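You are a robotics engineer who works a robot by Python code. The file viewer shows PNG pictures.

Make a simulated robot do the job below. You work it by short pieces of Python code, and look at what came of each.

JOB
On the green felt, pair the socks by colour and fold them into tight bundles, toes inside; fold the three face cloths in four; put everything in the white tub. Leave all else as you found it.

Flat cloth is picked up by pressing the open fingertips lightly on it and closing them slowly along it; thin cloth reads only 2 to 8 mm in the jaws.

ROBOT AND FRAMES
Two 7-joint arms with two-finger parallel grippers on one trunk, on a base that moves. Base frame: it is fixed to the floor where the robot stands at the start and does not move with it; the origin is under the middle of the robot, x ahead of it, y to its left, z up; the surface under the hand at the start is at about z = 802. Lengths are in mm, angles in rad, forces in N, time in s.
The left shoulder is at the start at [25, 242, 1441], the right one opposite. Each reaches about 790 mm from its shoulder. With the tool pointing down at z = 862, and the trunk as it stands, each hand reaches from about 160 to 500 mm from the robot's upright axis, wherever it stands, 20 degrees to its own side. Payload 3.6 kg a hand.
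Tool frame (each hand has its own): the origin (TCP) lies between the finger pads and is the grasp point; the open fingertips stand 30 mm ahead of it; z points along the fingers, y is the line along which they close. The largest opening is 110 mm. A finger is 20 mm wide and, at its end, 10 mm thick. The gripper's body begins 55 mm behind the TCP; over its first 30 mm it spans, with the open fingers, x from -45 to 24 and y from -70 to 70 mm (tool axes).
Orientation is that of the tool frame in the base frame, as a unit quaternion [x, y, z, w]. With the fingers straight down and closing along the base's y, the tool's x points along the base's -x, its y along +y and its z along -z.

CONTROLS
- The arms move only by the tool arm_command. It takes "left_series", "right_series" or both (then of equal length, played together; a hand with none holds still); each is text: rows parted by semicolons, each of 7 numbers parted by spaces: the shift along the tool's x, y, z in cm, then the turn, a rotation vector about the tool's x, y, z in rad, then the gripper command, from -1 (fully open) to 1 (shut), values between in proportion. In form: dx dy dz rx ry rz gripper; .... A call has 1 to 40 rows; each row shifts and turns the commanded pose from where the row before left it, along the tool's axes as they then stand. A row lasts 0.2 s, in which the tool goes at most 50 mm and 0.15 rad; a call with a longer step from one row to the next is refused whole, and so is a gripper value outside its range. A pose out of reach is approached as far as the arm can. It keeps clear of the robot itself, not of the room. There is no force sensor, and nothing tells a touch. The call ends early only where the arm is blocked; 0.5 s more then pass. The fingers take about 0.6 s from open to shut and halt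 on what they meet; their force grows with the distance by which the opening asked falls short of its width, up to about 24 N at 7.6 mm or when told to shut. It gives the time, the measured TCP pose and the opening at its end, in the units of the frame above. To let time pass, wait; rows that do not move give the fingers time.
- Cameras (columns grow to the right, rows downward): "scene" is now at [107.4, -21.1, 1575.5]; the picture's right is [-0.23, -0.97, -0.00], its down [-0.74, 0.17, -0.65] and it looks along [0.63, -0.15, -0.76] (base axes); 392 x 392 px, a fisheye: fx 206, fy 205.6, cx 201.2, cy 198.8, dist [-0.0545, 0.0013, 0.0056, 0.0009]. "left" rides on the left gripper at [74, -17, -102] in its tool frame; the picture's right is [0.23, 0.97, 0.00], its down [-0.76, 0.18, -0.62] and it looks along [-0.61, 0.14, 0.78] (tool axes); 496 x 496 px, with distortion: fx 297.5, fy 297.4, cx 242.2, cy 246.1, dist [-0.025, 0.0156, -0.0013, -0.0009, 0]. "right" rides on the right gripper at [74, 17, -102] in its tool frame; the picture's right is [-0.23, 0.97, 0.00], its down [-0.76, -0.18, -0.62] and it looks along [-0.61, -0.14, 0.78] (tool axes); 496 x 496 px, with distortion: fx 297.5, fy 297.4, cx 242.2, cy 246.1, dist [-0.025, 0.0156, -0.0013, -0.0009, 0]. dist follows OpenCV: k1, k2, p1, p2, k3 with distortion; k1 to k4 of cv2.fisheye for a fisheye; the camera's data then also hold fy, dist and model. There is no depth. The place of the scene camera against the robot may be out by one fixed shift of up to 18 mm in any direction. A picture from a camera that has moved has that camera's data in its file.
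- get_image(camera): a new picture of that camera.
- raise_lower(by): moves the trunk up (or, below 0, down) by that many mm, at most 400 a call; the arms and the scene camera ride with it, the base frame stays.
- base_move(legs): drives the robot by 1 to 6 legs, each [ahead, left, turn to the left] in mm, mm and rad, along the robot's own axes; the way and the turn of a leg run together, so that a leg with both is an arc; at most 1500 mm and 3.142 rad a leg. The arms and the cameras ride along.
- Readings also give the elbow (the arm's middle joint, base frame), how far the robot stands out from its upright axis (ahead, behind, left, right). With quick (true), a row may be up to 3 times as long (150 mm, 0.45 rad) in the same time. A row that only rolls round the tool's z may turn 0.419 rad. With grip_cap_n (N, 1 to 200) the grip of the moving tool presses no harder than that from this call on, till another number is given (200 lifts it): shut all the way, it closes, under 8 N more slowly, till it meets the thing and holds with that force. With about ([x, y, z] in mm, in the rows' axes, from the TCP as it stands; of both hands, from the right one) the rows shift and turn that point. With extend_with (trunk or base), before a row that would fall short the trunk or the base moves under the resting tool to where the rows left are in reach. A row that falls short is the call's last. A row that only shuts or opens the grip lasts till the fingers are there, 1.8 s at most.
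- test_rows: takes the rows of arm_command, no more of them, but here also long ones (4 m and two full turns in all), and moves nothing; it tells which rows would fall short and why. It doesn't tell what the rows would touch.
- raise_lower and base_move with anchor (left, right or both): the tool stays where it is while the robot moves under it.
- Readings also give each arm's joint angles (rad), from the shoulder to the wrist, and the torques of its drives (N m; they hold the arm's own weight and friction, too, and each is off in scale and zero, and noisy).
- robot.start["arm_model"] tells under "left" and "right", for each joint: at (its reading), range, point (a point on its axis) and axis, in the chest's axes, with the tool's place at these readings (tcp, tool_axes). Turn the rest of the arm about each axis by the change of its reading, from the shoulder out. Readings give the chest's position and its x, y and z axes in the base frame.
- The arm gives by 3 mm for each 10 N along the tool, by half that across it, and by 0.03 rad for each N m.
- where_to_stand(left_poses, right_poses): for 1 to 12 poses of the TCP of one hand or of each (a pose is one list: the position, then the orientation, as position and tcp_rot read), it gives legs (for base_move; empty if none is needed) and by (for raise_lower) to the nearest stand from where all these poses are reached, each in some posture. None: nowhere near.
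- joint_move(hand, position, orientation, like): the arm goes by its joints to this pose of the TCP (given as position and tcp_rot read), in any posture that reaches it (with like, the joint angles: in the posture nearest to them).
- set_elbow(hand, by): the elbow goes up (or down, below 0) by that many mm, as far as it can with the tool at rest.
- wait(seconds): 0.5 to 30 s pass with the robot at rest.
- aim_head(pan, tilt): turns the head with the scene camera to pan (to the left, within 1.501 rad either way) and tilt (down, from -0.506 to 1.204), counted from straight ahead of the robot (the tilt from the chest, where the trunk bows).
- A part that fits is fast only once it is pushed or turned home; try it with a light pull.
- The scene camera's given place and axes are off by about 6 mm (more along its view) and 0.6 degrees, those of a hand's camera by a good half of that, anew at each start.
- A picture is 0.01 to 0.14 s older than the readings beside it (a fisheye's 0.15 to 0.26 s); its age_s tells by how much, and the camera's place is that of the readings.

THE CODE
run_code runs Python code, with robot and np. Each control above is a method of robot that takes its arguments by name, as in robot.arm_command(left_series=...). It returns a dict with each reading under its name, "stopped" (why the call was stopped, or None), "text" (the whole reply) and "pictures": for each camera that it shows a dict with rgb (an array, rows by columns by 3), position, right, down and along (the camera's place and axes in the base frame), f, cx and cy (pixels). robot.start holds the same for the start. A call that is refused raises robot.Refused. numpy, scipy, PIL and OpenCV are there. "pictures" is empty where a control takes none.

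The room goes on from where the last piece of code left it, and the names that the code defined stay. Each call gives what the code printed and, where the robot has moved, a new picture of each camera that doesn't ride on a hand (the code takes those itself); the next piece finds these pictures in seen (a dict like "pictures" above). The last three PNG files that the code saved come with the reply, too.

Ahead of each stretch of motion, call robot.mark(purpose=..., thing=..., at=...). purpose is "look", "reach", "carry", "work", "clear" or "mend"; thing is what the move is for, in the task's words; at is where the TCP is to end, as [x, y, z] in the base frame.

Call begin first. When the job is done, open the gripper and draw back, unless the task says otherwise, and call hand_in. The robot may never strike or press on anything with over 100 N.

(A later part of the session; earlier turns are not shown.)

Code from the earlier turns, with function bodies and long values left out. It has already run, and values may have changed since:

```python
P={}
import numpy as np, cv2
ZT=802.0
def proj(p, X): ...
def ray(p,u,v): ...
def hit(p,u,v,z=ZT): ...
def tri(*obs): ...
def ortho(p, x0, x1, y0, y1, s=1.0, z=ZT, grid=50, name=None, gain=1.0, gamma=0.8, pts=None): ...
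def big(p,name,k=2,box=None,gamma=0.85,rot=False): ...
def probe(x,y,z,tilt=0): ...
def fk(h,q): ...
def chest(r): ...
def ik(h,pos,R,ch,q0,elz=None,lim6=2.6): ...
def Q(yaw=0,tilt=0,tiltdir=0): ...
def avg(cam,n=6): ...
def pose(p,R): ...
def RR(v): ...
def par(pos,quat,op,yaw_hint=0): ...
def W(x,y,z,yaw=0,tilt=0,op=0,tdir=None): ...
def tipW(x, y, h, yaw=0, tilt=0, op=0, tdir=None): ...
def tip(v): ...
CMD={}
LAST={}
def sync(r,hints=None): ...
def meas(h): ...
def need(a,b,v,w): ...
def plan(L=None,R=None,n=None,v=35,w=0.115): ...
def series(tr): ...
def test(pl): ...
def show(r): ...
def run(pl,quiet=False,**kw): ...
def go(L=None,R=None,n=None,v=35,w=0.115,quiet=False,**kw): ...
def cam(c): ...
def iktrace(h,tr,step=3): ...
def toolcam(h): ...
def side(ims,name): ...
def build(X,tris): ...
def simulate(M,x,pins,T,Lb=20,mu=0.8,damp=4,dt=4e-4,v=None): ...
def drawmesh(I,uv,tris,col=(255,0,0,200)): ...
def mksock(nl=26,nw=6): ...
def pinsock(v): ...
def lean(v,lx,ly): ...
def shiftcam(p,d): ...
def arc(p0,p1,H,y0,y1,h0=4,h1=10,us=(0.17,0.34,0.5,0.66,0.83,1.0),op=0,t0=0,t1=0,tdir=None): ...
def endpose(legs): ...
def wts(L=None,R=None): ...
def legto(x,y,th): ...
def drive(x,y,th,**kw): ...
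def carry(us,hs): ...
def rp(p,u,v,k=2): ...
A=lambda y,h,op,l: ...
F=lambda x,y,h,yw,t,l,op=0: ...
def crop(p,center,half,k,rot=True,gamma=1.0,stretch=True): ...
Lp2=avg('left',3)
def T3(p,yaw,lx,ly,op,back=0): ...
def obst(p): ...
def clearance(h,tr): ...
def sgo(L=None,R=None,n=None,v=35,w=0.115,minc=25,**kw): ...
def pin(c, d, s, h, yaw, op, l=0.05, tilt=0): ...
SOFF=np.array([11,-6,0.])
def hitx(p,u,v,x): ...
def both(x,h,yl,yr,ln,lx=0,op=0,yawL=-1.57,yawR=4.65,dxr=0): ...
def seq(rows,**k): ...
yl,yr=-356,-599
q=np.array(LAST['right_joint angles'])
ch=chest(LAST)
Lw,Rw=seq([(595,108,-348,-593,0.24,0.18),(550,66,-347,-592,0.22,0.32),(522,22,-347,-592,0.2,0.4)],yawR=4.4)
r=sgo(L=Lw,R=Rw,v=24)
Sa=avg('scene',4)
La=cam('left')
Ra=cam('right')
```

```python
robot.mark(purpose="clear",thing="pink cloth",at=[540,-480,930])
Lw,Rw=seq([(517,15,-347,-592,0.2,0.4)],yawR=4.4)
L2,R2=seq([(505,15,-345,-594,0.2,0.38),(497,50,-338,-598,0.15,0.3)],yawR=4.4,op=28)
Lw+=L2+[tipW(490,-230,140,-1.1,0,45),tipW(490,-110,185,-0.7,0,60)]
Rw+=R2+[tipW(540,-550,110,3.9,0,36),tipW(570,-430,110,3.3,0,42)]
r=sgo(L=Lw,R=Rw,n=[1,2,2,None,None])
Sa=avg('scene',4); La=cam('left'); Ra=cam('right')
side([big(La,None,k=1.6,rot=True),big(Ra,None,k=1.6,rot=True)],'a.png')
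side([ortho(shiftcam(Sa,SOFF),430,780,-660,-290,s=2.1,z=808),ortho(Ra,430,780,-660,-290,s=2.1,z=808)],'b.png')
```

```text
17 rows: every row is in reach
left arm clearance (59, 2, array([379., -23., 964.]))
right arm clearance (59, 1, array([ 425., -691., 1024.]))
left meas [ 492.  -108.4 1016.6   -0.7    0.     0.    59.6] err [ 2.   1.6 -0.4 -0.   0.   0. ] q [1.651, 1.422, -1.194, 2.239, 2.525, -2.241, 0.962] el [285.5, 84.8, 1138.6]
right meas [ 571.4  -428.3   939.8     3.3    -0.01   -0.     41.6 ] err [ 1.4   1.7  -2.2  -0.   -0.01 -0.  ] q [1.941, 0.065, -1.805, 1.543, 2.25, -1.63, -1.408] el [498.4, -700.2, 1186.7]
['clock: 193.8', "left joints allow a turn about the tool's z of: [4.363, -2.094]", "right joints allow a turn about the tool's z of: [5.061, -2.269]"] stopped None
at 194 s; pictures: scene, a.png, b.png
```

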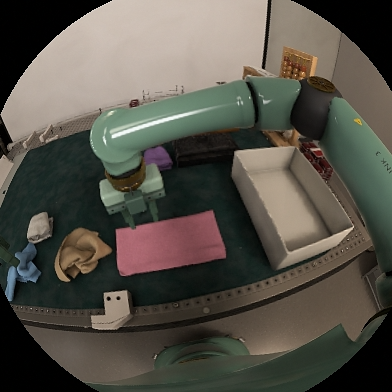

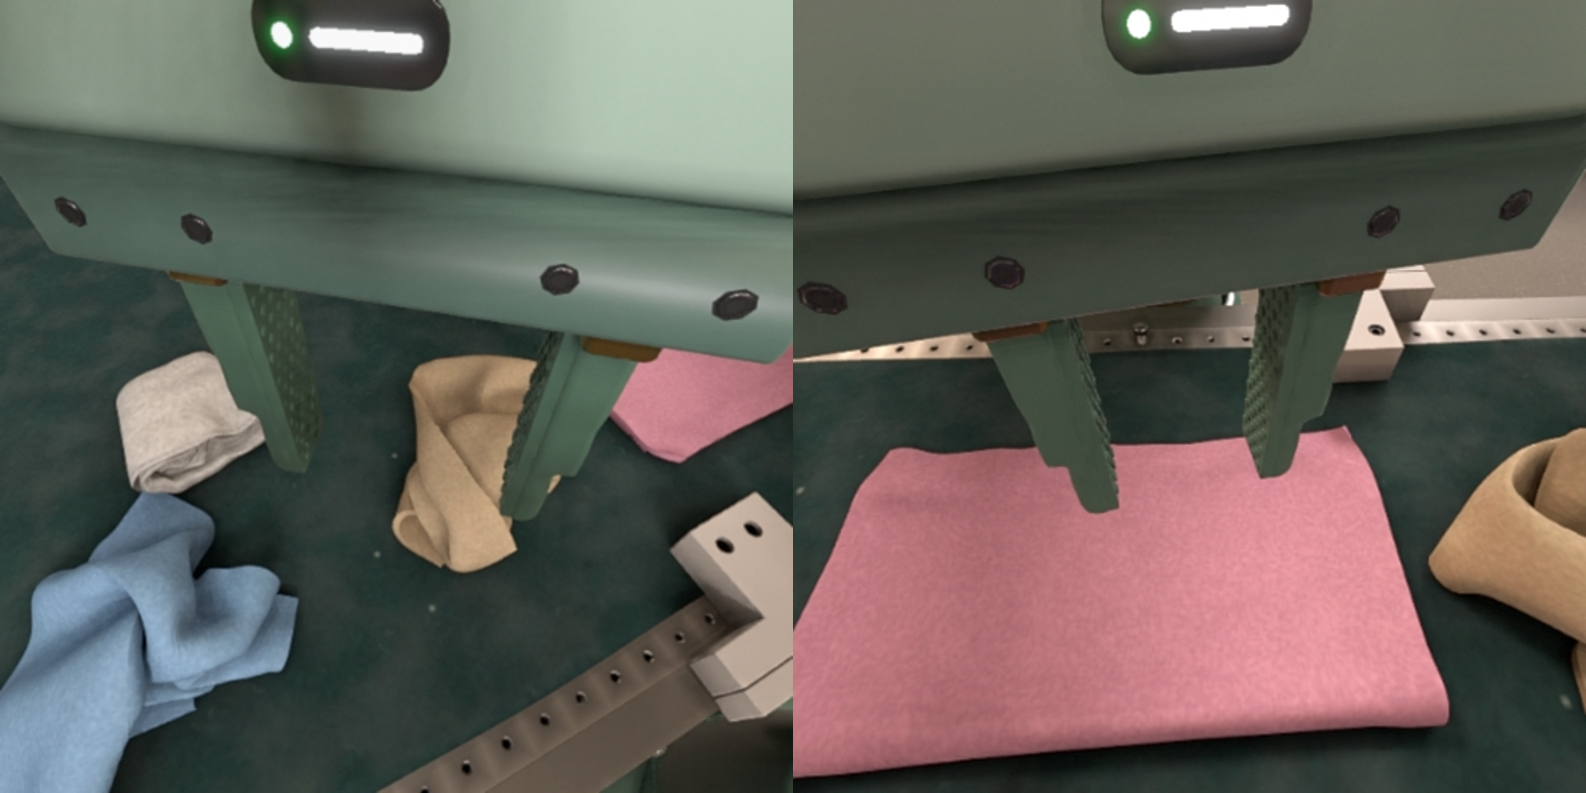

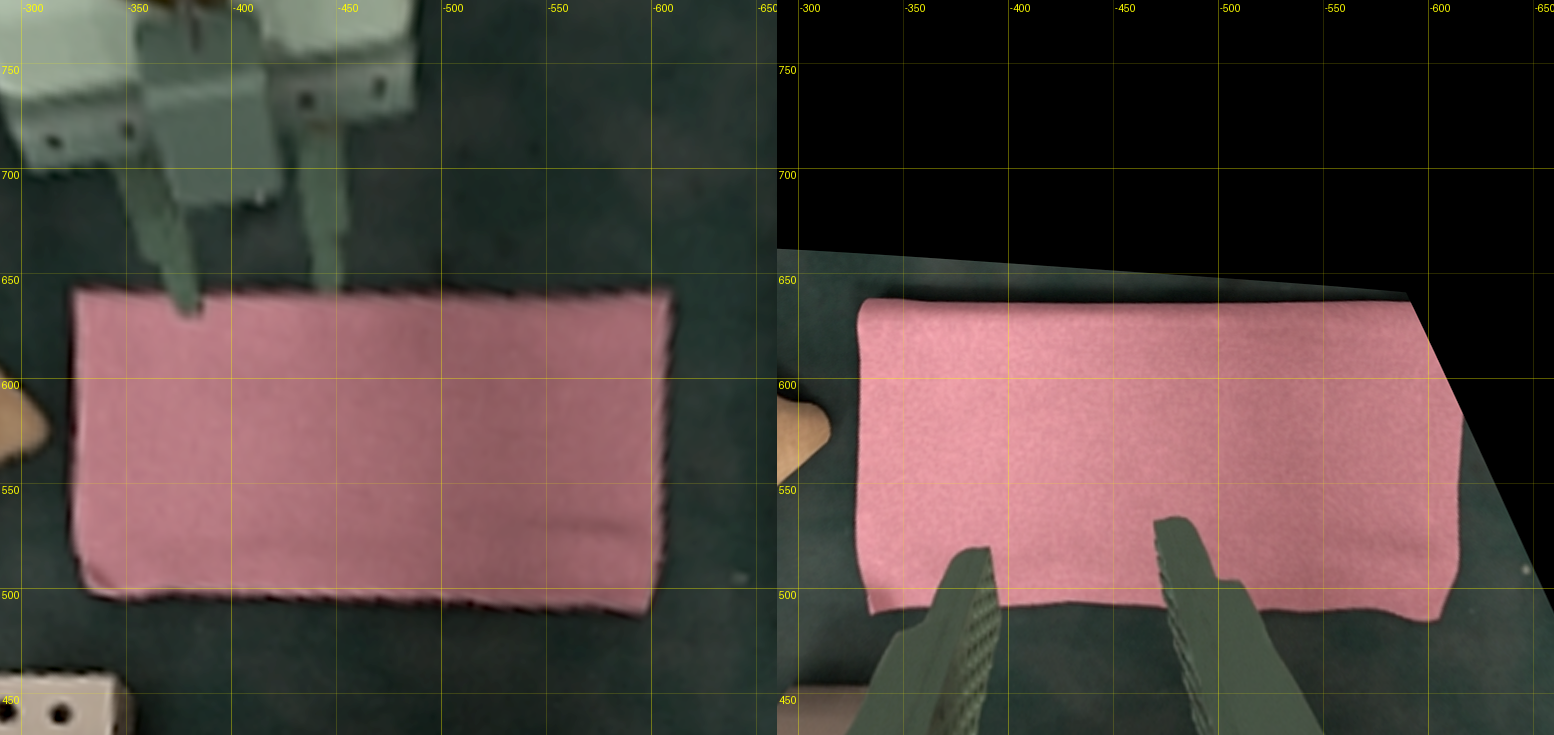

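```python
E_=(562,-328); dE=(0,1); yw=3.14
robot.mark(purpose="reach",thing="pink cloth's left end",at=[562,-345,836])
r=sgo(R=[pin(E_,dE,19,30,yw,42,l=0.1),pin(E_,dE,19,2.0,yw,42,l=0.12)],n=[None,3])
a=big(cam('right'),None,k=2,rot=True); a.save('a.png')
```

```text
7 rows: every row is in reach
right arm clearance (117, 7, array([ 562., -321., 1022.]))
left meas [ 491.5 -108.3 1016.8   -0.7    0.     0.    59.6] err [ 1.5  1.7 -0.2 -0.   0.   0. ] q [1.653, 1.422, -1.194, 2.239, 2.529, -2.243, 0.963] el [286.9, 87.3, 1138.2]
right meas [ 562.2  -342.8   835.2     3.14   -0.     -0.11   41.6 ] err [ 0.2   0.61  1.42 -0.   -0.    0.01] q [1.733, -0.333, -1.96, 1.082, 2.18, -1.595, -1.3] el [477.2, -581.4, 1120.9]
['clock: 195.5', "right joints allow a turn about the tool's z of: [4.363, -1.745]"] stopped None
at 196 s; pictures: scene, a.png
```

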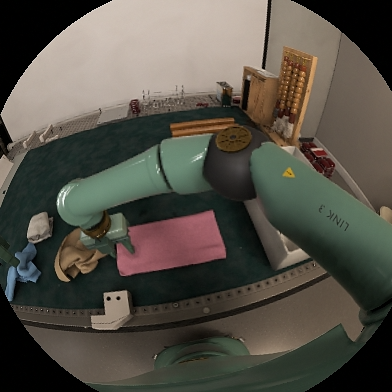

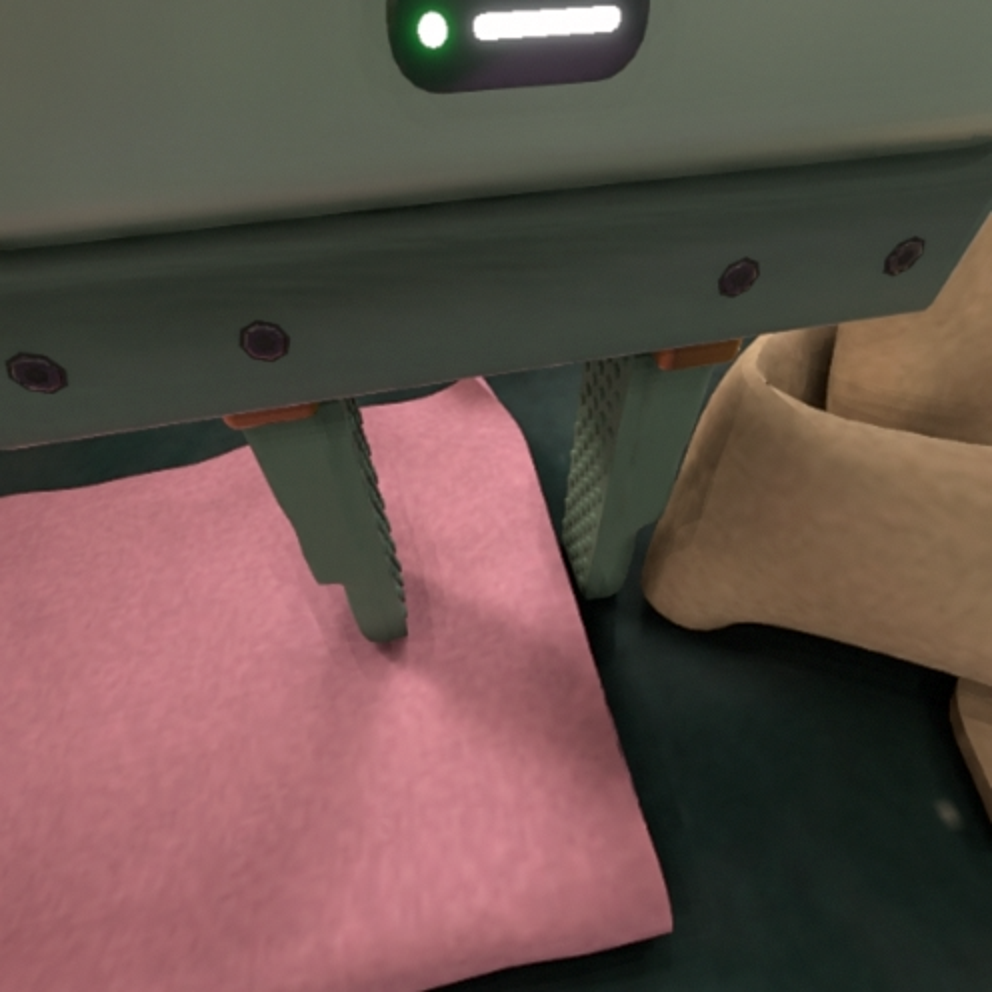

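```python
r=go(R=[pin(E_,dE,32,2.0,yw,0,l=0.1),pin(E_,dE,33,4,yw,0,l=0.1)],n=[5,1])
a=big(cam('right'),None,k=1.6,rot=True)
b=ortho(shiftcam(avg('scene',3),SOFF),430,780,-660,-290,s=2.1,z=808); side([a,b],'a.png')
```

```text
left meas [ 491.5 -108.6 1016.7   -0.7    0.     0.    59.6] err [ 1.5  1.4 -0.3 -0.   0.   0. ] q [1.653, 1.422, -1.194, 2.239, 2.529, -2.243, 0.963] el [286.9, 87.3, 1138.2]
right meas [ 563.4  -356.4   838.2     3.14    0.     -0.11    8.4 ] err [ 1.4   1.6   2.35 -0.    0.   -0.01] q [1.751, -0.276, -1.957, 1.166, 2.161, -1.576, -1.278] el [484.0, -598.1, 1123.2]
['clock: 197.1', "right joints allow a turn about the tool's z of: [4.538, -1.92]"] stopped None
at 197 s; pictures: scene, a.png
```

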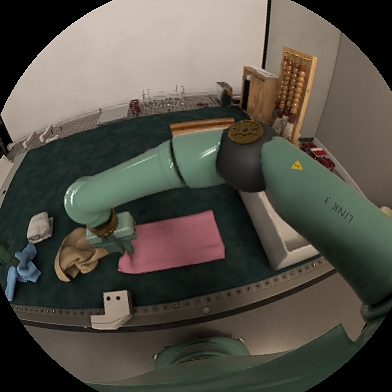

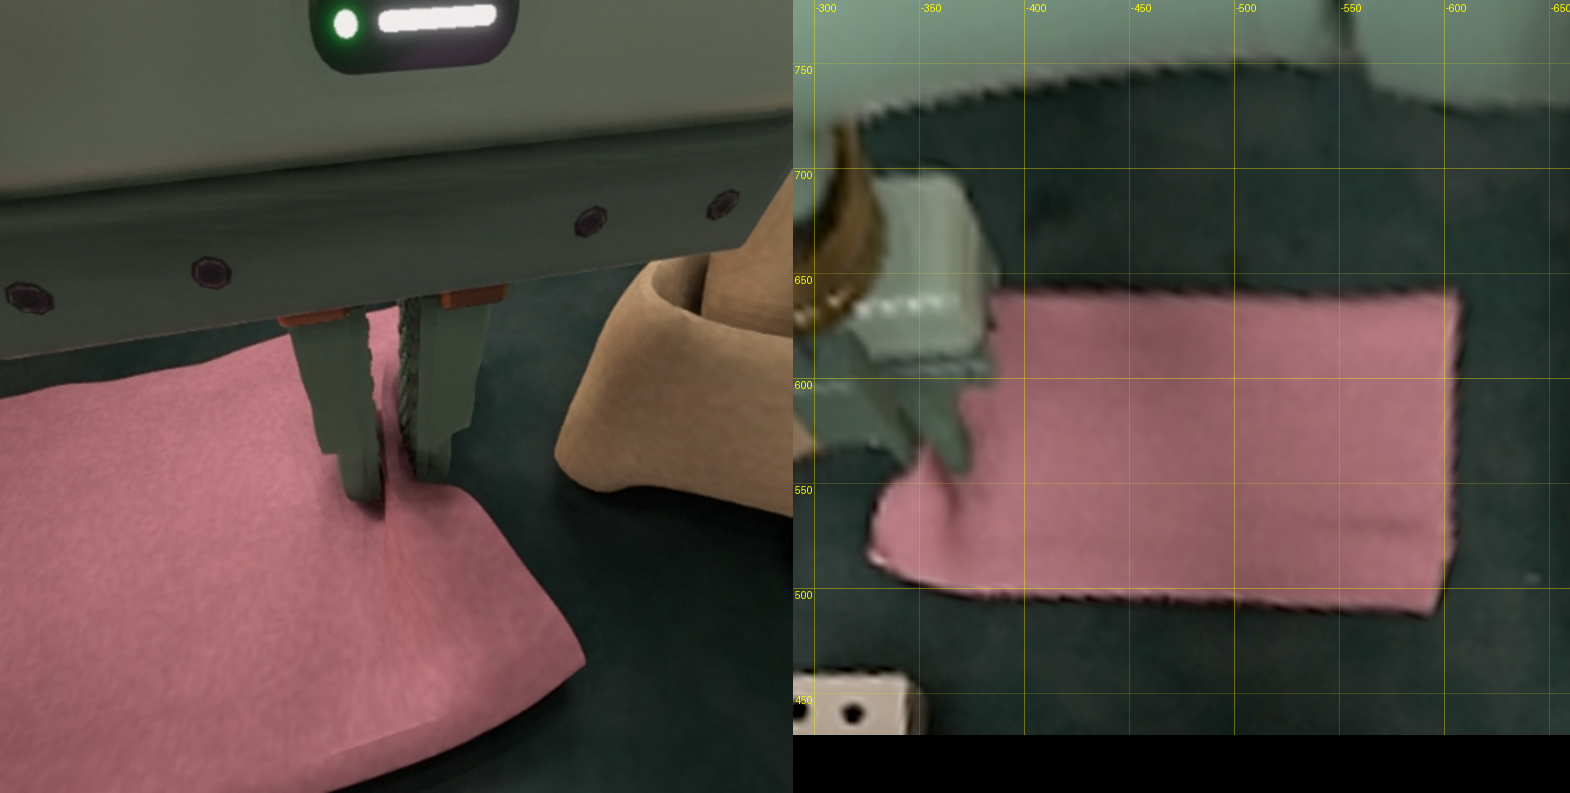

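```python
robot.mark(purpose="work",thing="pink cloth: second fold",at=[562,-585,848])
r=sgo(R=[T3((562,-372,ZT+48),yw,0,-0.05,0)],v=20)
La=cam('left'); Sa=avg('scene',4)
a,_=crop(La,[560,-340,820],80,4.9); b,_=crop(Sa,[560,-370,820],45,8.8,rot=False)
side([a,b],'a.png'); big(cam('right'),'b.png',k=2,rot=True)
```

```text
3 rows: every row is in reach
right arm clearance (120, 0, array([ 562., -339., 1025.]))
left meas [ 491.9 -108.3 1016.6   -0.7    0.     0.    59.6] err [ 1.9  1.7 -0.4 -0.   0.   0. ] q [1.653, 1.422, -1.194, 2.239, 2.529, -2.244, 0.965] el [286.9, 87.3, 1138.2]
right meas [ 562.3  -371.8   878.3     3.14   -0.     -0.05    7.7 ] err [ 0.3  -1.3  -1.66 -0.   -0.    0.  ] q [1.836, -0.162, -1.888, 1.33, 2.182, -1.573, -1.25] el [494.0, -631.5, 1151.2]
['clock: 198.3', "right joints allow a turn about the tool's z of: [4.712, -1.92]"] stopped None
at 198 s; pictures: scene, a.png, b.png
```

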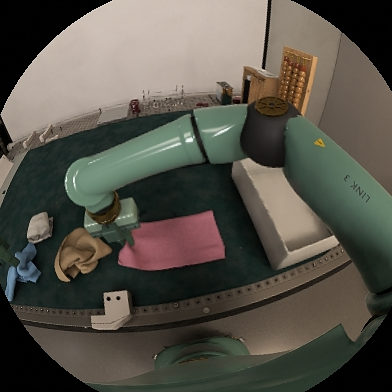

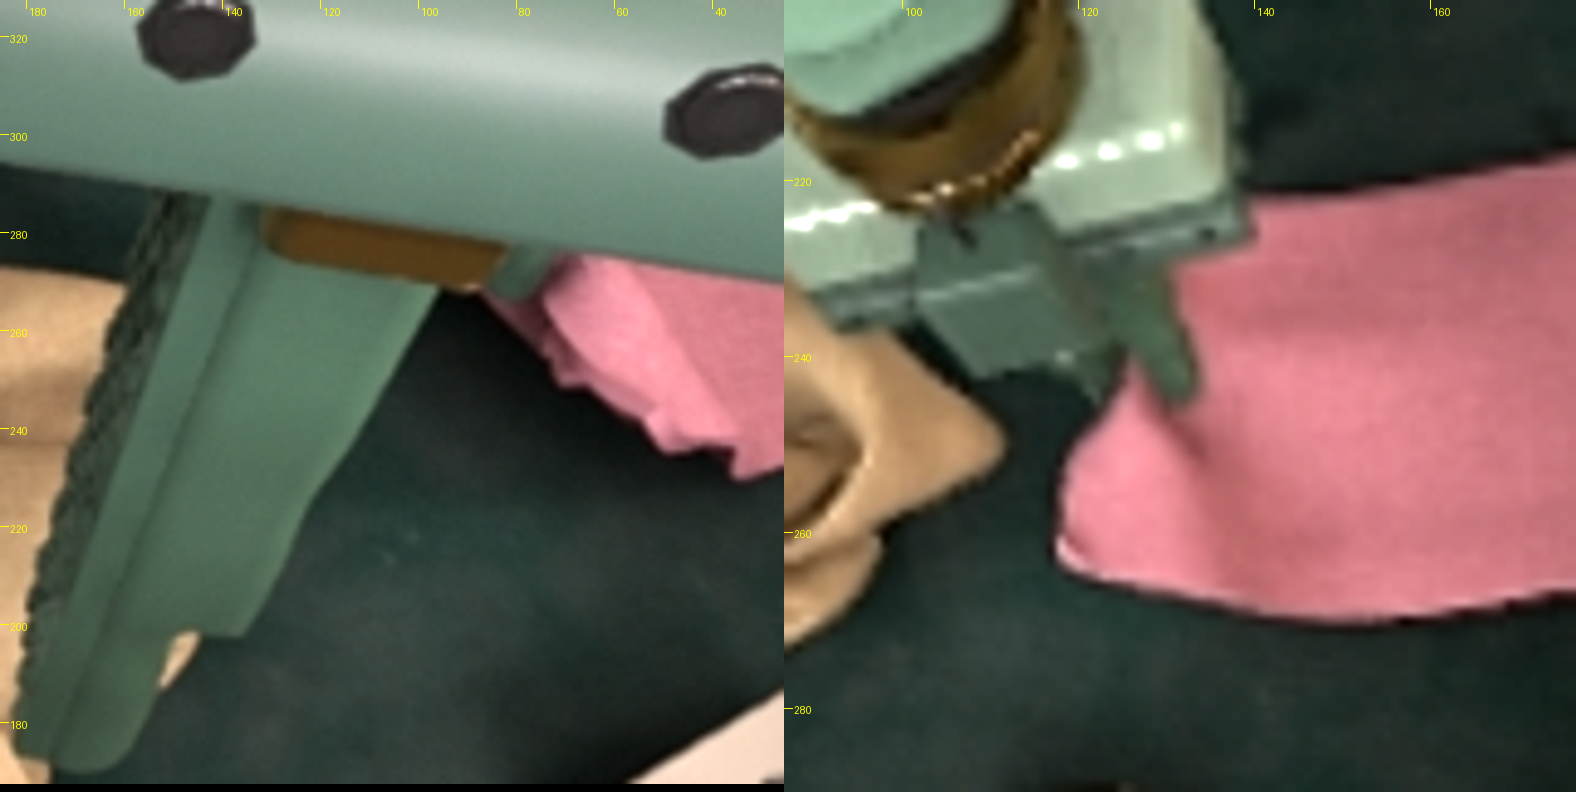

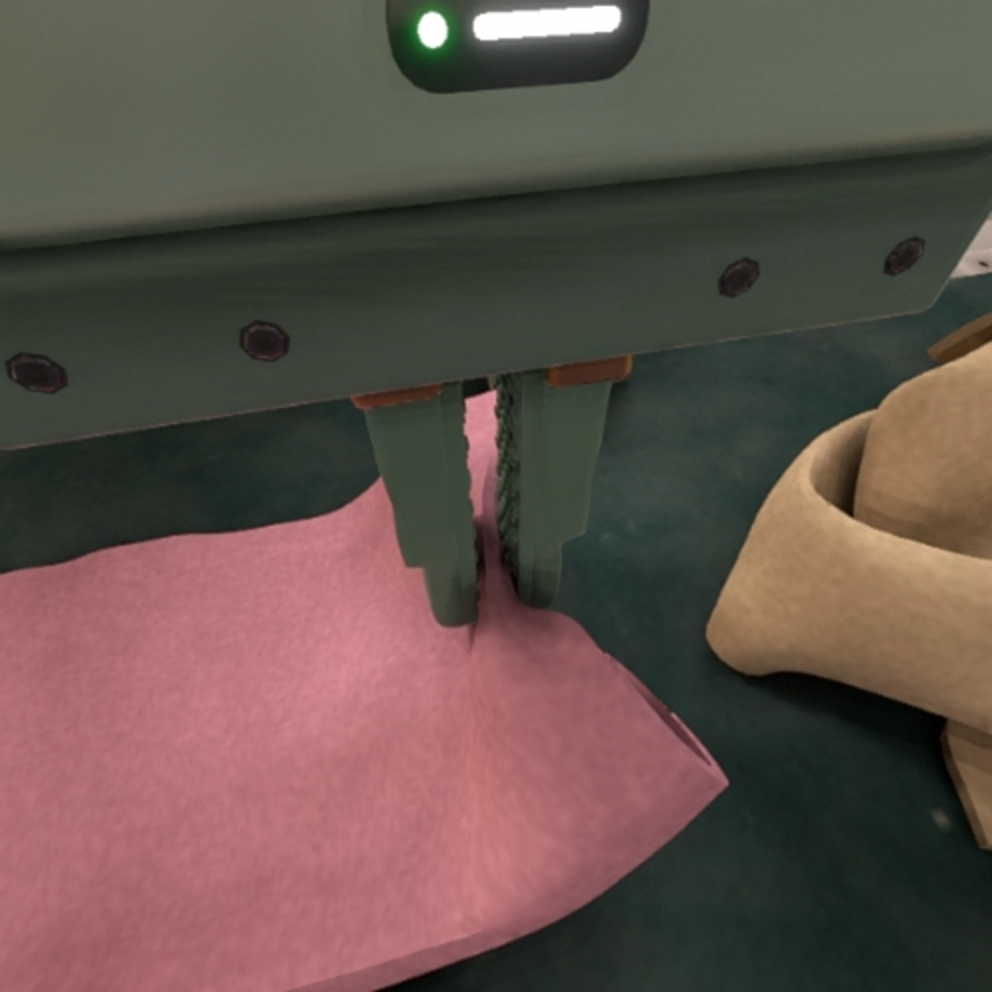

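```python
Rw=[T3((562,y,ZT+h),yw,0,l,0) for y,h,l in [(-410,84,0.05),(-468,98,0.2),(-525,74,0.33),(-563,24,0.42)]]
r=sgo(R=Rw,v=24)
Sa=avg('scene',4); Ra=cam('right')
side([big(Ra,None,k=1.6,rot=True),ortho(shiftcam(Sa,SOFF),430,780,-660,-290,s=2.1,z=812)],'a.png')
```

```text
12 rows: every row is in reach
right arm clearance (62, 12, array([ 562., -653., 1027.]))
left meas [ 491.9 -108.3 1016.6   -0.7    0.     0.    59.6] err [ 1.9  1.7 -0.4 -0.   0.   0. ] q [1.649, 1.422, -1.196, 2.239, 2.522, -2.238, 0.96] el [289.7, 86.9, 1140.9]
right meas [ 561.   -575.9   852.5     3.14   -0.      0.42    7.3 ] err [-1.   -0.67 -0.89  0.   -0.   -0.  ] q [1.595, 0.749, -1.73, 1.911, 1.874, -1.147, -1.749] el [425.4, -900.1, 1092.1]
['clock: 201.4', "right joints allow a turn about the tool's z of: [5.236, -1.222]"] stopped None
at 201 s; pictures: scene, a.png
```

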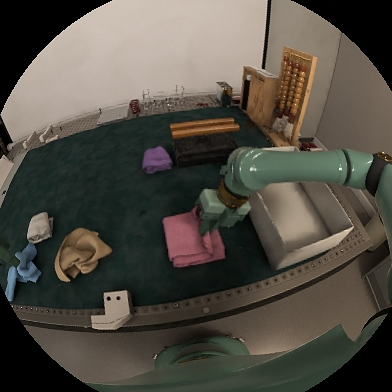

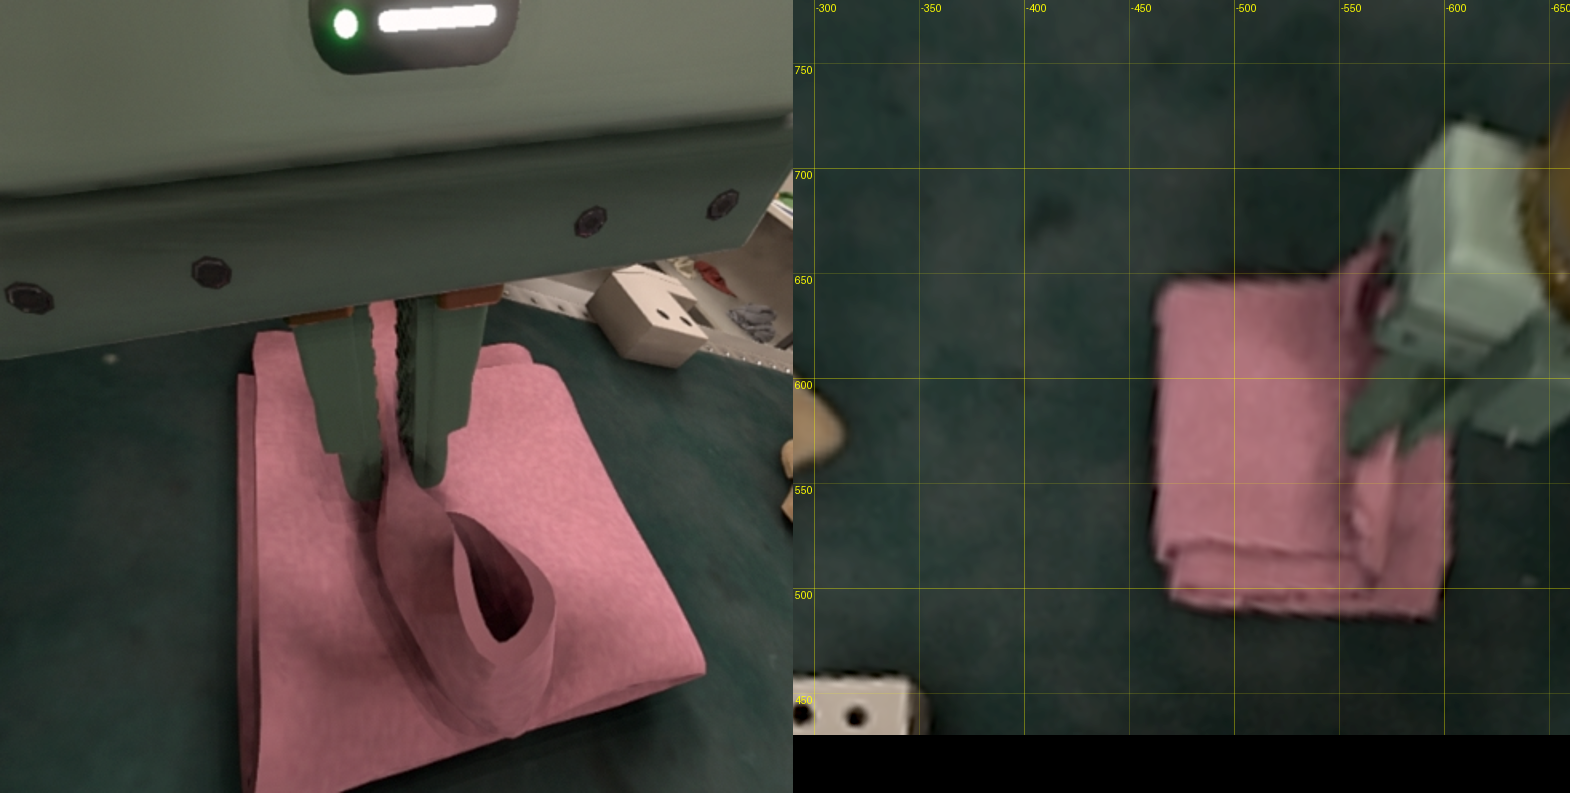

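```python
robot.mark(purpose="clear",thing="pink cloth",at=[560,-540,950])
r=sgo(R=[T3((561,-579,ZT+29),yw,0,0.4,42),T3((561,-592,ZT+52),yw,0,0.3,46),T3((560,-575,ZT+110),yw-0.15,0,0.1,50)],n=[3,2,None],v=28)
Sa=avg('scene',4); Ra=cam('right')
side([big(Ra,None,k=1.6,rot=True),ortho(shiftcam(Sa,SOFF),430,780,-660,-290,s=2.1,z=815)],'a.png')
```

```text
8 rows: every row is in reach
right arm clearance (62, 0, array([ 562., -653., 1027.]))
left meas [ 492.  -108.8 1016.5   -0.7    0.     0.    59.6] err [ 2.   1.2 -0.5 -0.   0.   0. ] q [1.653, 1.422, -1.194, 2.239, 2.531, -2.244, 0.965] el [286.2, 85.1, 1142.0]
right meas [ 560.2  -578.4   940.      2.99   -0.      0.09   49.4 ] err [ 0.2  -0.4  -1.85 -0.   -0.   -0.01] q [1.974, 0.59, -1.85, 1.946, 2.143, -1.51, -1.271] el [453.5, -858.8, 1188.9]
['clock: 203.6', "right joints allow a turn about the tool's z of: [4.887, -2.443]"] stopped None
at 204 s; pictures: scene, a.png
```

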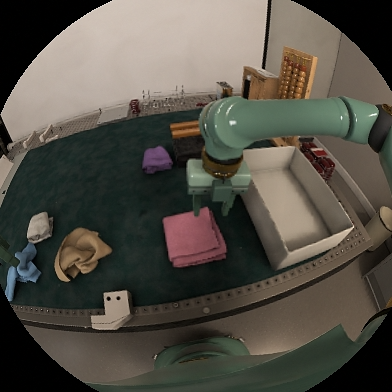

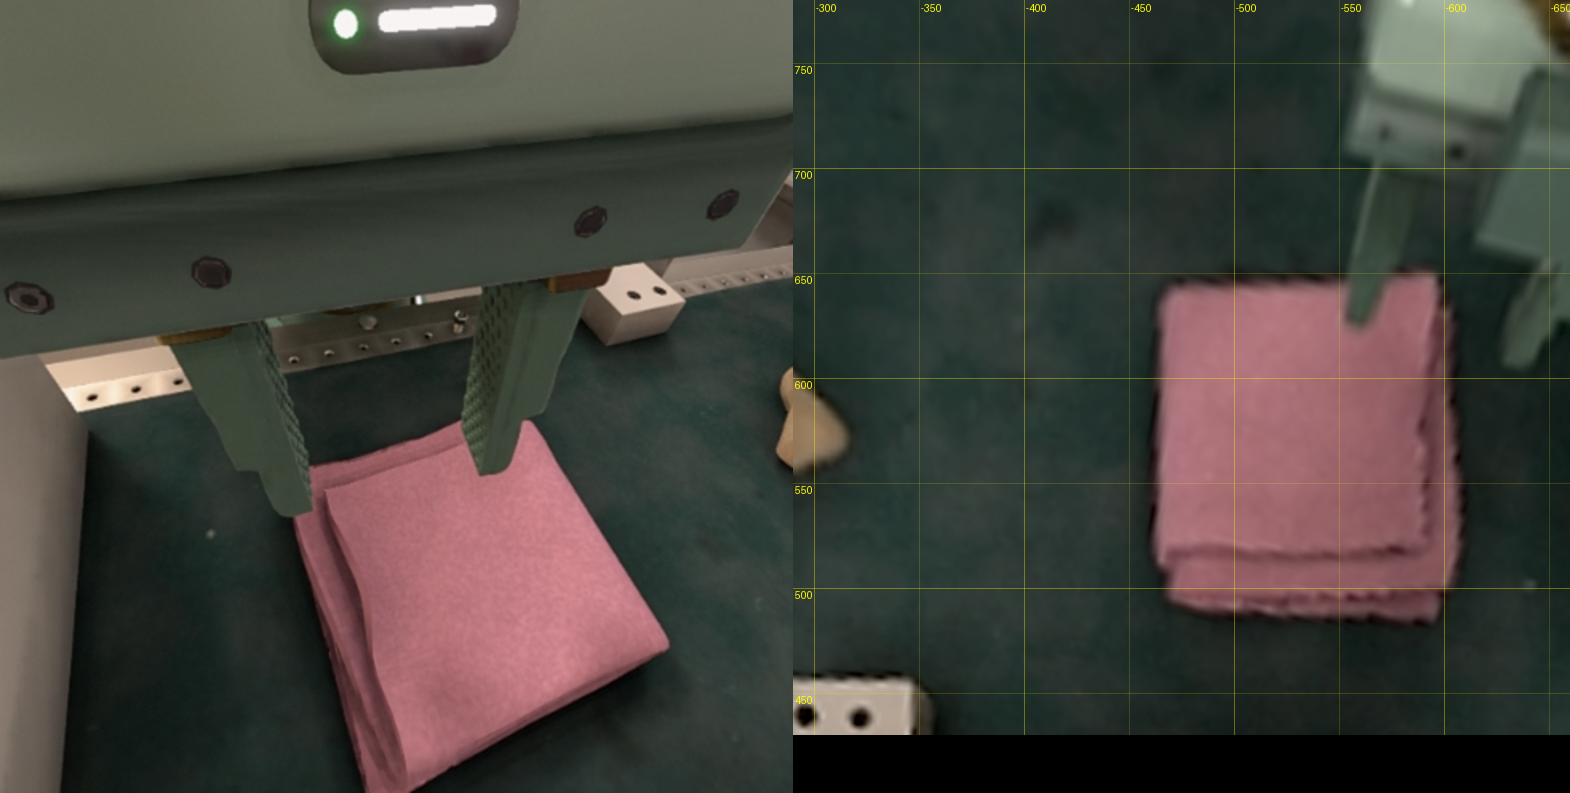

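```python
Lt0=avg('left',2)
robot.mark(purpose="reach",thing="tan cloth",at=[560,-413,940])
r=drive(105,-290,-0.03)
Lt=avg('left',2); Rt=avg('right',2); St=avg('scene',8)
c0=[575,-205,825]
A1,bL0=crop(Lt0,c0,90,4.4); A2,bS=crop(St,c0,48,8.2,rot=False); side([A1,A2],'a.png')
A3,bP=crop(P['right'],c0,100,3.9); A4,bLp=crop(Lp2,c0,100,3.9); side([A3,A4],'b.png')
side([big(Lt,None,k=1.6,rot=True),big(Rt,None,k=1.6,rot=True)],'c.png')
```

```text
[104.8, -285.2, -0.03]
left meas [ 488.2   64.  1015.4   -0.7   -0.    -0.    59.6] err [0. 0. 0. 0. 0. 0.] q [1.653, 1.422, -1.194, 2.239, 2.531, -2.244, 0.965] el [280.4, 254.6, 1140.8]
right meas [ 560.1 -403.8  940.4    3.     0.     0.1   49.4] err [0. 0. 0. 0. 0. 0.] q [1.974, 0.592, -1.847, 1.948, 2.143, -1.506, -1.272] el [454.0, -687.7, 1188.6]
['clock: 205.5'] stopped None
at 206 s; pictures: scene, a.png, b.png, c.png
```

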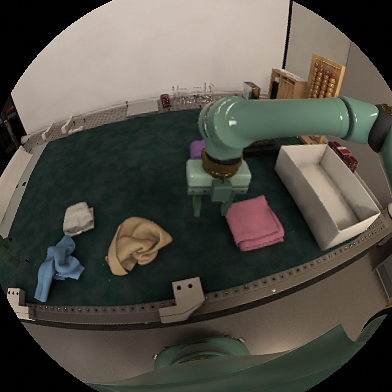

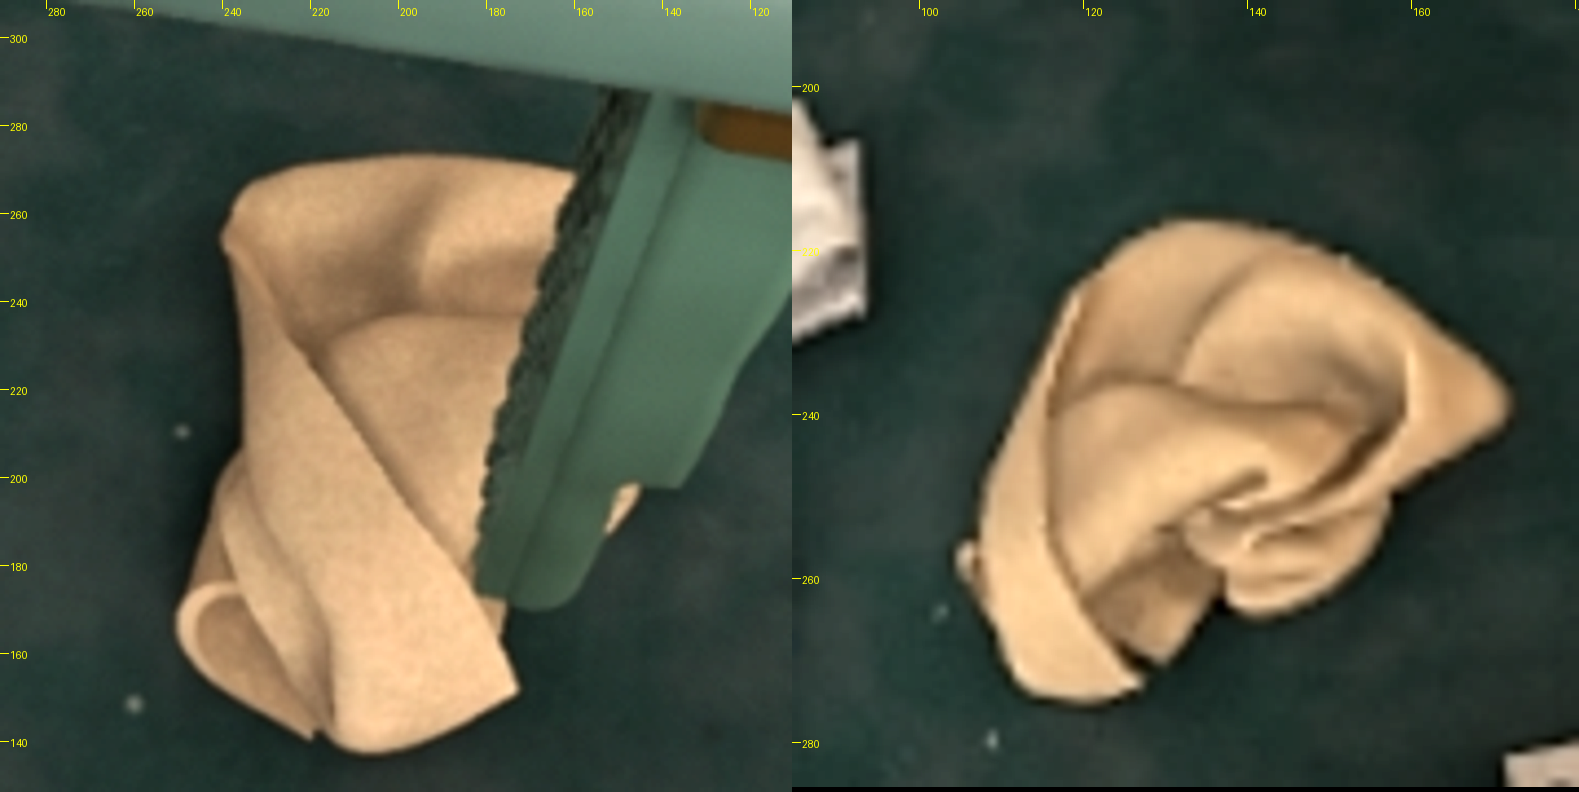

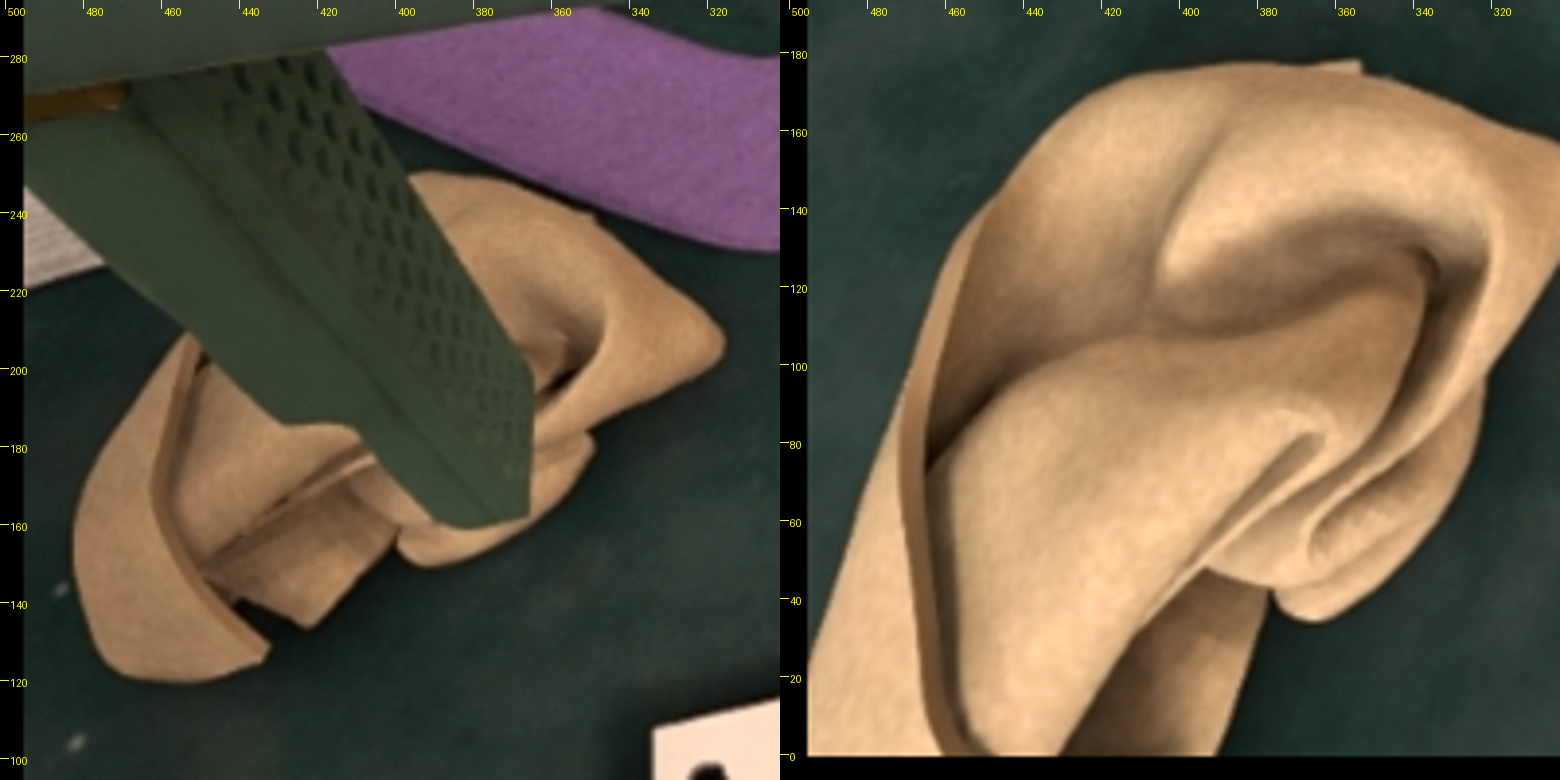

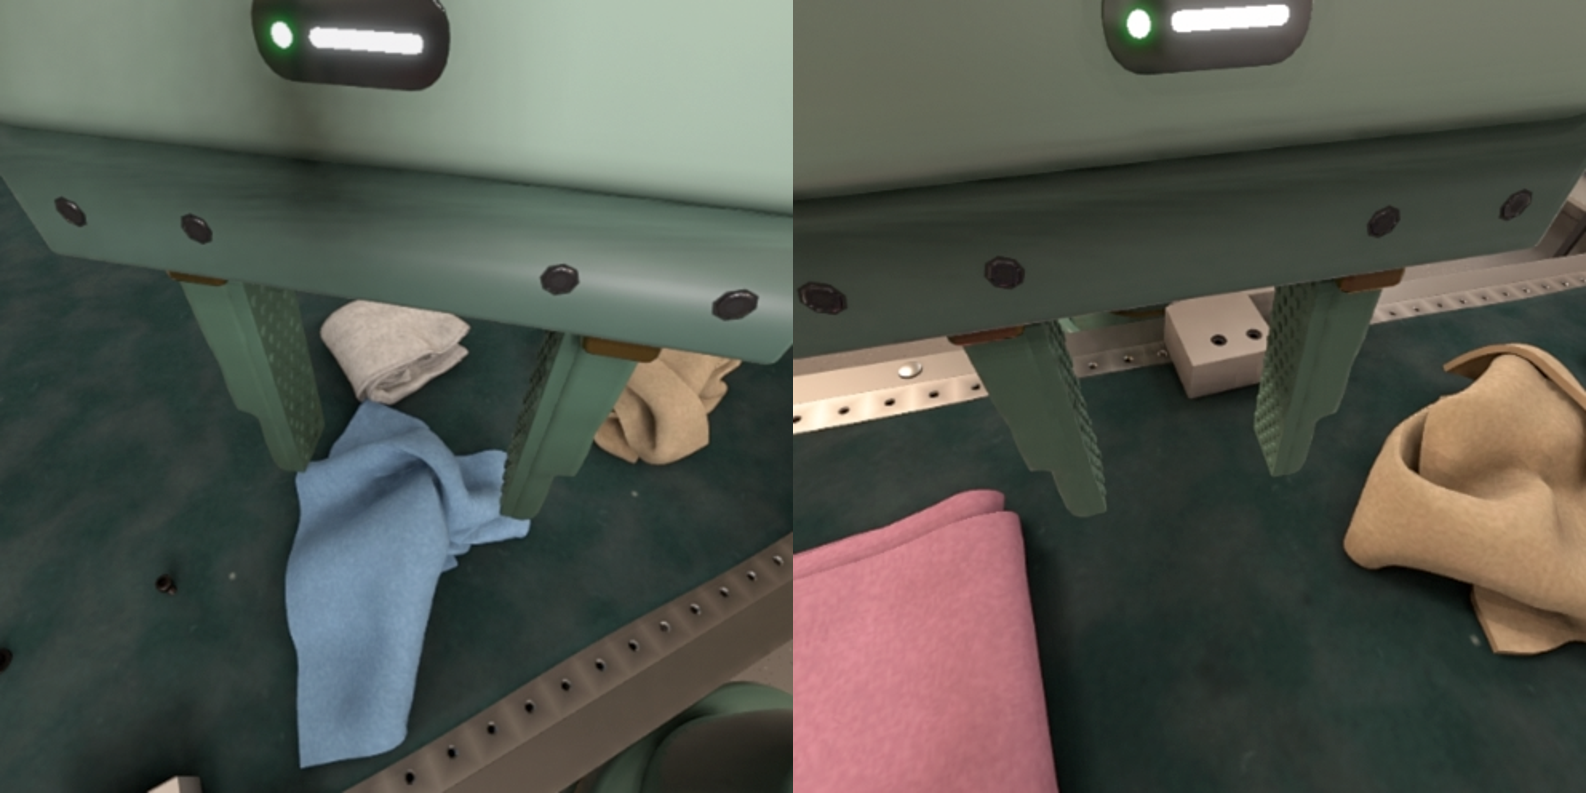

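```python
print('A',tri(bL0(518,690),bP(268,654),rp(Rt,1447-793,368,1.6)))
print('C',tri(rp(Rt,1495-793,652,1.6),bLp(1358-780,62)), hit(*rp(Rt,1495-793,652,1.6),806))
print('B',hit(*bP(308,627),806))
def curve(pa,pts_a,pb,pts_b):
    # match points of a curve in view a with a polyline in view b
    pb_=np.array(pts_b,float); dense=np.concatenate([np.linspace(pb_[i],pb_[i+1],12) for i in range(len(pb_)-1)])
    for a in pts_a:
        res=[tri(pa(*a),pb(*b)) for b in dense]; i=int(np.argmin([r_[1][0] for r_ in res])); print(a,res[i][0],round(res[i][1][0],1))
print('top edge'); curve(bL0,[(495,625),(470,570),(400,470),(310,360)],bP,[(268,648),(225,605),(180,555),(157,490),(165,420),(190,340)])
print('low edge'); curve(bL0,[(470,722),(420,745),(370,753)],bP,[(262,662),(220,677),(170,683),(115,672),(90,630)])
```

```text
A (array([ 492.76, -185.27,  829.04]), [1.0124095183092794, 1.4898596995957767, 0.83084535845704])
C (array([ 641.48, -267.98,  804.  ]), [1.2028490339565838, 1.2028490339564744]) [ 640.6  -270.56  806.  ]
B [ 509.59 -181.89  806.  ]
top edge
(495, 625) [ 501.39 -181.8   848.45] 0.0
(470, 570) [ 509.43 -177.75  864.5 ] 0.0
(400, 470) [ 532.41 -173.64  874.23] 0.1
(310, 360) [ 567.66 -171.94  871.69] 0.4
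low edge
(470, 722) [ 490.1  -170.7   831.49] 0.0
(420, 745) [ 492.16 -159.34  827.86] 0.4
(370, 753) [ 499.67 -153.13  809.93] 0.0
at 206 s; pictures: none, as the robot has not moved
```

```python
gA=(499,-170,829); ar=(1.57,-0.05,0.62)
robot.mark(purpose="reach",thing="tan cloth's corner",at=list(T3(gA,*ar,32)[:3]))
r=sgo(R=[T3((520,-300,920),2.1,0,0.4,40),T3(gA,*ar,34,back=42)])
Ra=avg('right',2); big(Ra,'a.png',k=2,rot=True)
```

```text
15 rows: every row is in reach
right arm clearance (137, 15, array([ 511., -322., 1042.]))
left meas [ 488.7   62.5 1016.6   -0.7    0.     0.    59.6] err [ 0.5 -1.5  1.2  0.   0.   0. ] q [1.646, 1.422, -1.196, 2.239, 2.519, -2.236, 0.958] el [279.5, 252.8, 1141.9]
right meas [ 501.   -214.5   888.2     1.57   -0.05    0.62   33.4 ] err [-1.37 -2.68  0.69  0.   -0.    0.  ] q [1.766, 0.284, -1.892, 1.908, 1.705, -0.752, 0.206] el [493.7, -601.4, 1129.7]
['clock: 209.1', "right joints allow a turn about the tool's z of: [3.84, -3.142]"] stopped None
at 209 s; pictures: scene, a.png
```

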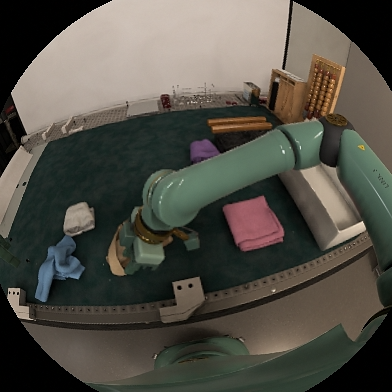

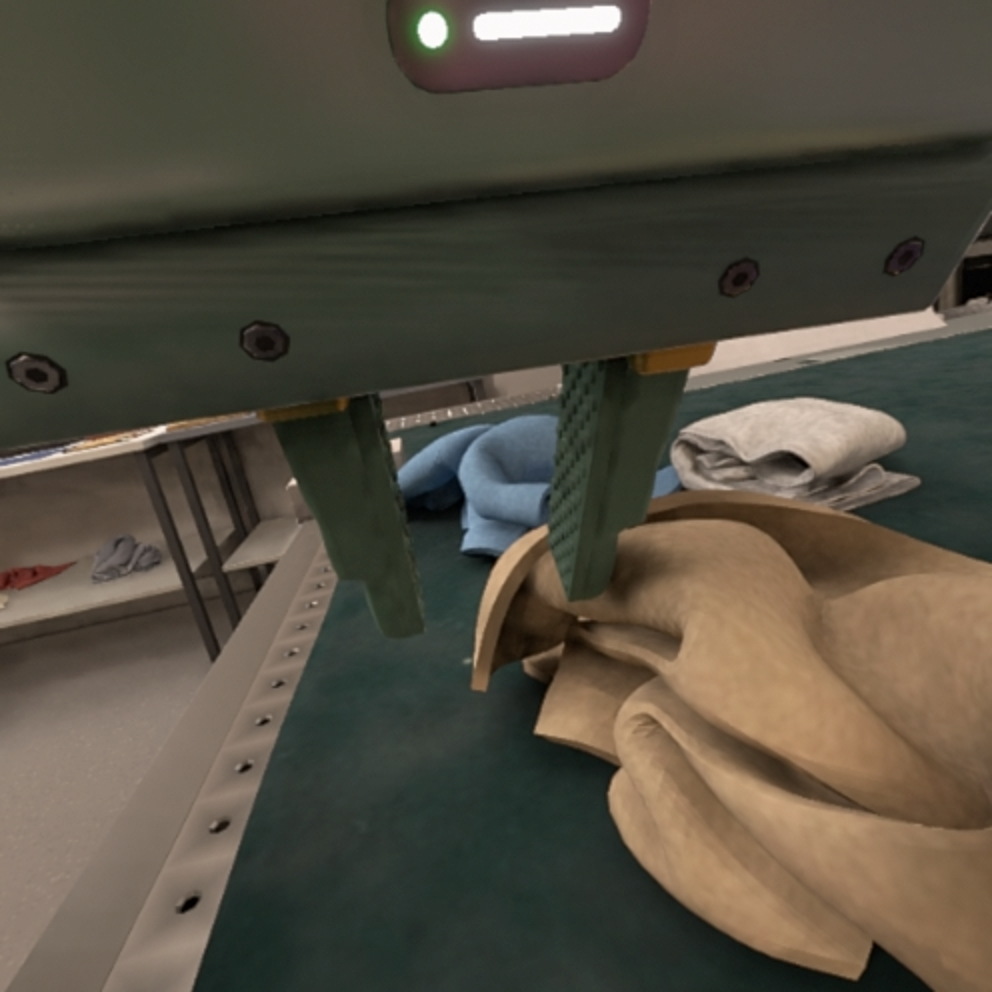

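```python
print(tri(rp(Ra,481,688),bL0(518,690),bP(268,654)), 'B',hit(*rp(Ra,535,735),806),'D',hit(*rp(Ra,858,977),806))
gA=(497,-169,829)
r=go(R=[T3(gA,*ar,30,back=0)],n=[4])
a=big(cam('right'),None,k=1.6,rot=True)
r=go(R=[T3((496,-169,830),*ar,0),T3((496,-170,833),*ar,0)],n=[3,1])
side([a,big(cam('right'),None,k=1.6,rot=True)],'a.png')
```

```text
(array([ 492.09, -185.15,  830.22]), [0.8649328556945743, 0.6694061425226362, 1.4586125641958436]) B [ 504.28 -181.19  806.  ] D [ 545.89 -266.7   806.  ]
left meas [ 488.7   62.6 1016.4   -0.7   -0.    -0.    59.6] err [ 0.5 -1.4  1.   0.   0.   0. ] q [1.655, 1.422, -1.194, 2.239, 2.531, -2.244, 0.965] el [282.7, 253.7, 1139.0]
right meas [ 499.3  -188.1   853.7     1.57   -0.05    0.62   30.5 ] err [ 0.89 -1.68  0.32  0.   -0.   -0.  ] q [1.705, 0.183, -1.929, 1.81, 1.623, -0.703, 0.23] el [498.7, -568.3, 1109.4]
['clock: 211.0', "right joints allow a turn about the tool's z of: [3.84, -3.142]"] stopped None
left meas [ 488.8   62.6 1016.4   -0.7   -0.    -0.    59.6] err [ 0.6 -1.4  1.   0.   0.   0. ] q [1.655, 1.422, -1.194, 2.239, 2.531, -2.244, 0.965] el [282.7, 253.7, 1139.0]
right meas [ 497.9  -187.4   856.8     1.57   -0.06    0.62    0.1 ] err [ 0.49  0.02 -0.58  0.   -0.01  0.  ] q [1.714, 0.188, -1.927, 1.826, 1.623, -0.709, 0.244] el [500.2, -570.3, 1110.4]
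['clock: 213.0', "right joints allow a turn about the tool's z of: [3.84, -3.142]"] stopped None
at 213 s; pictures: scene, a.png
```

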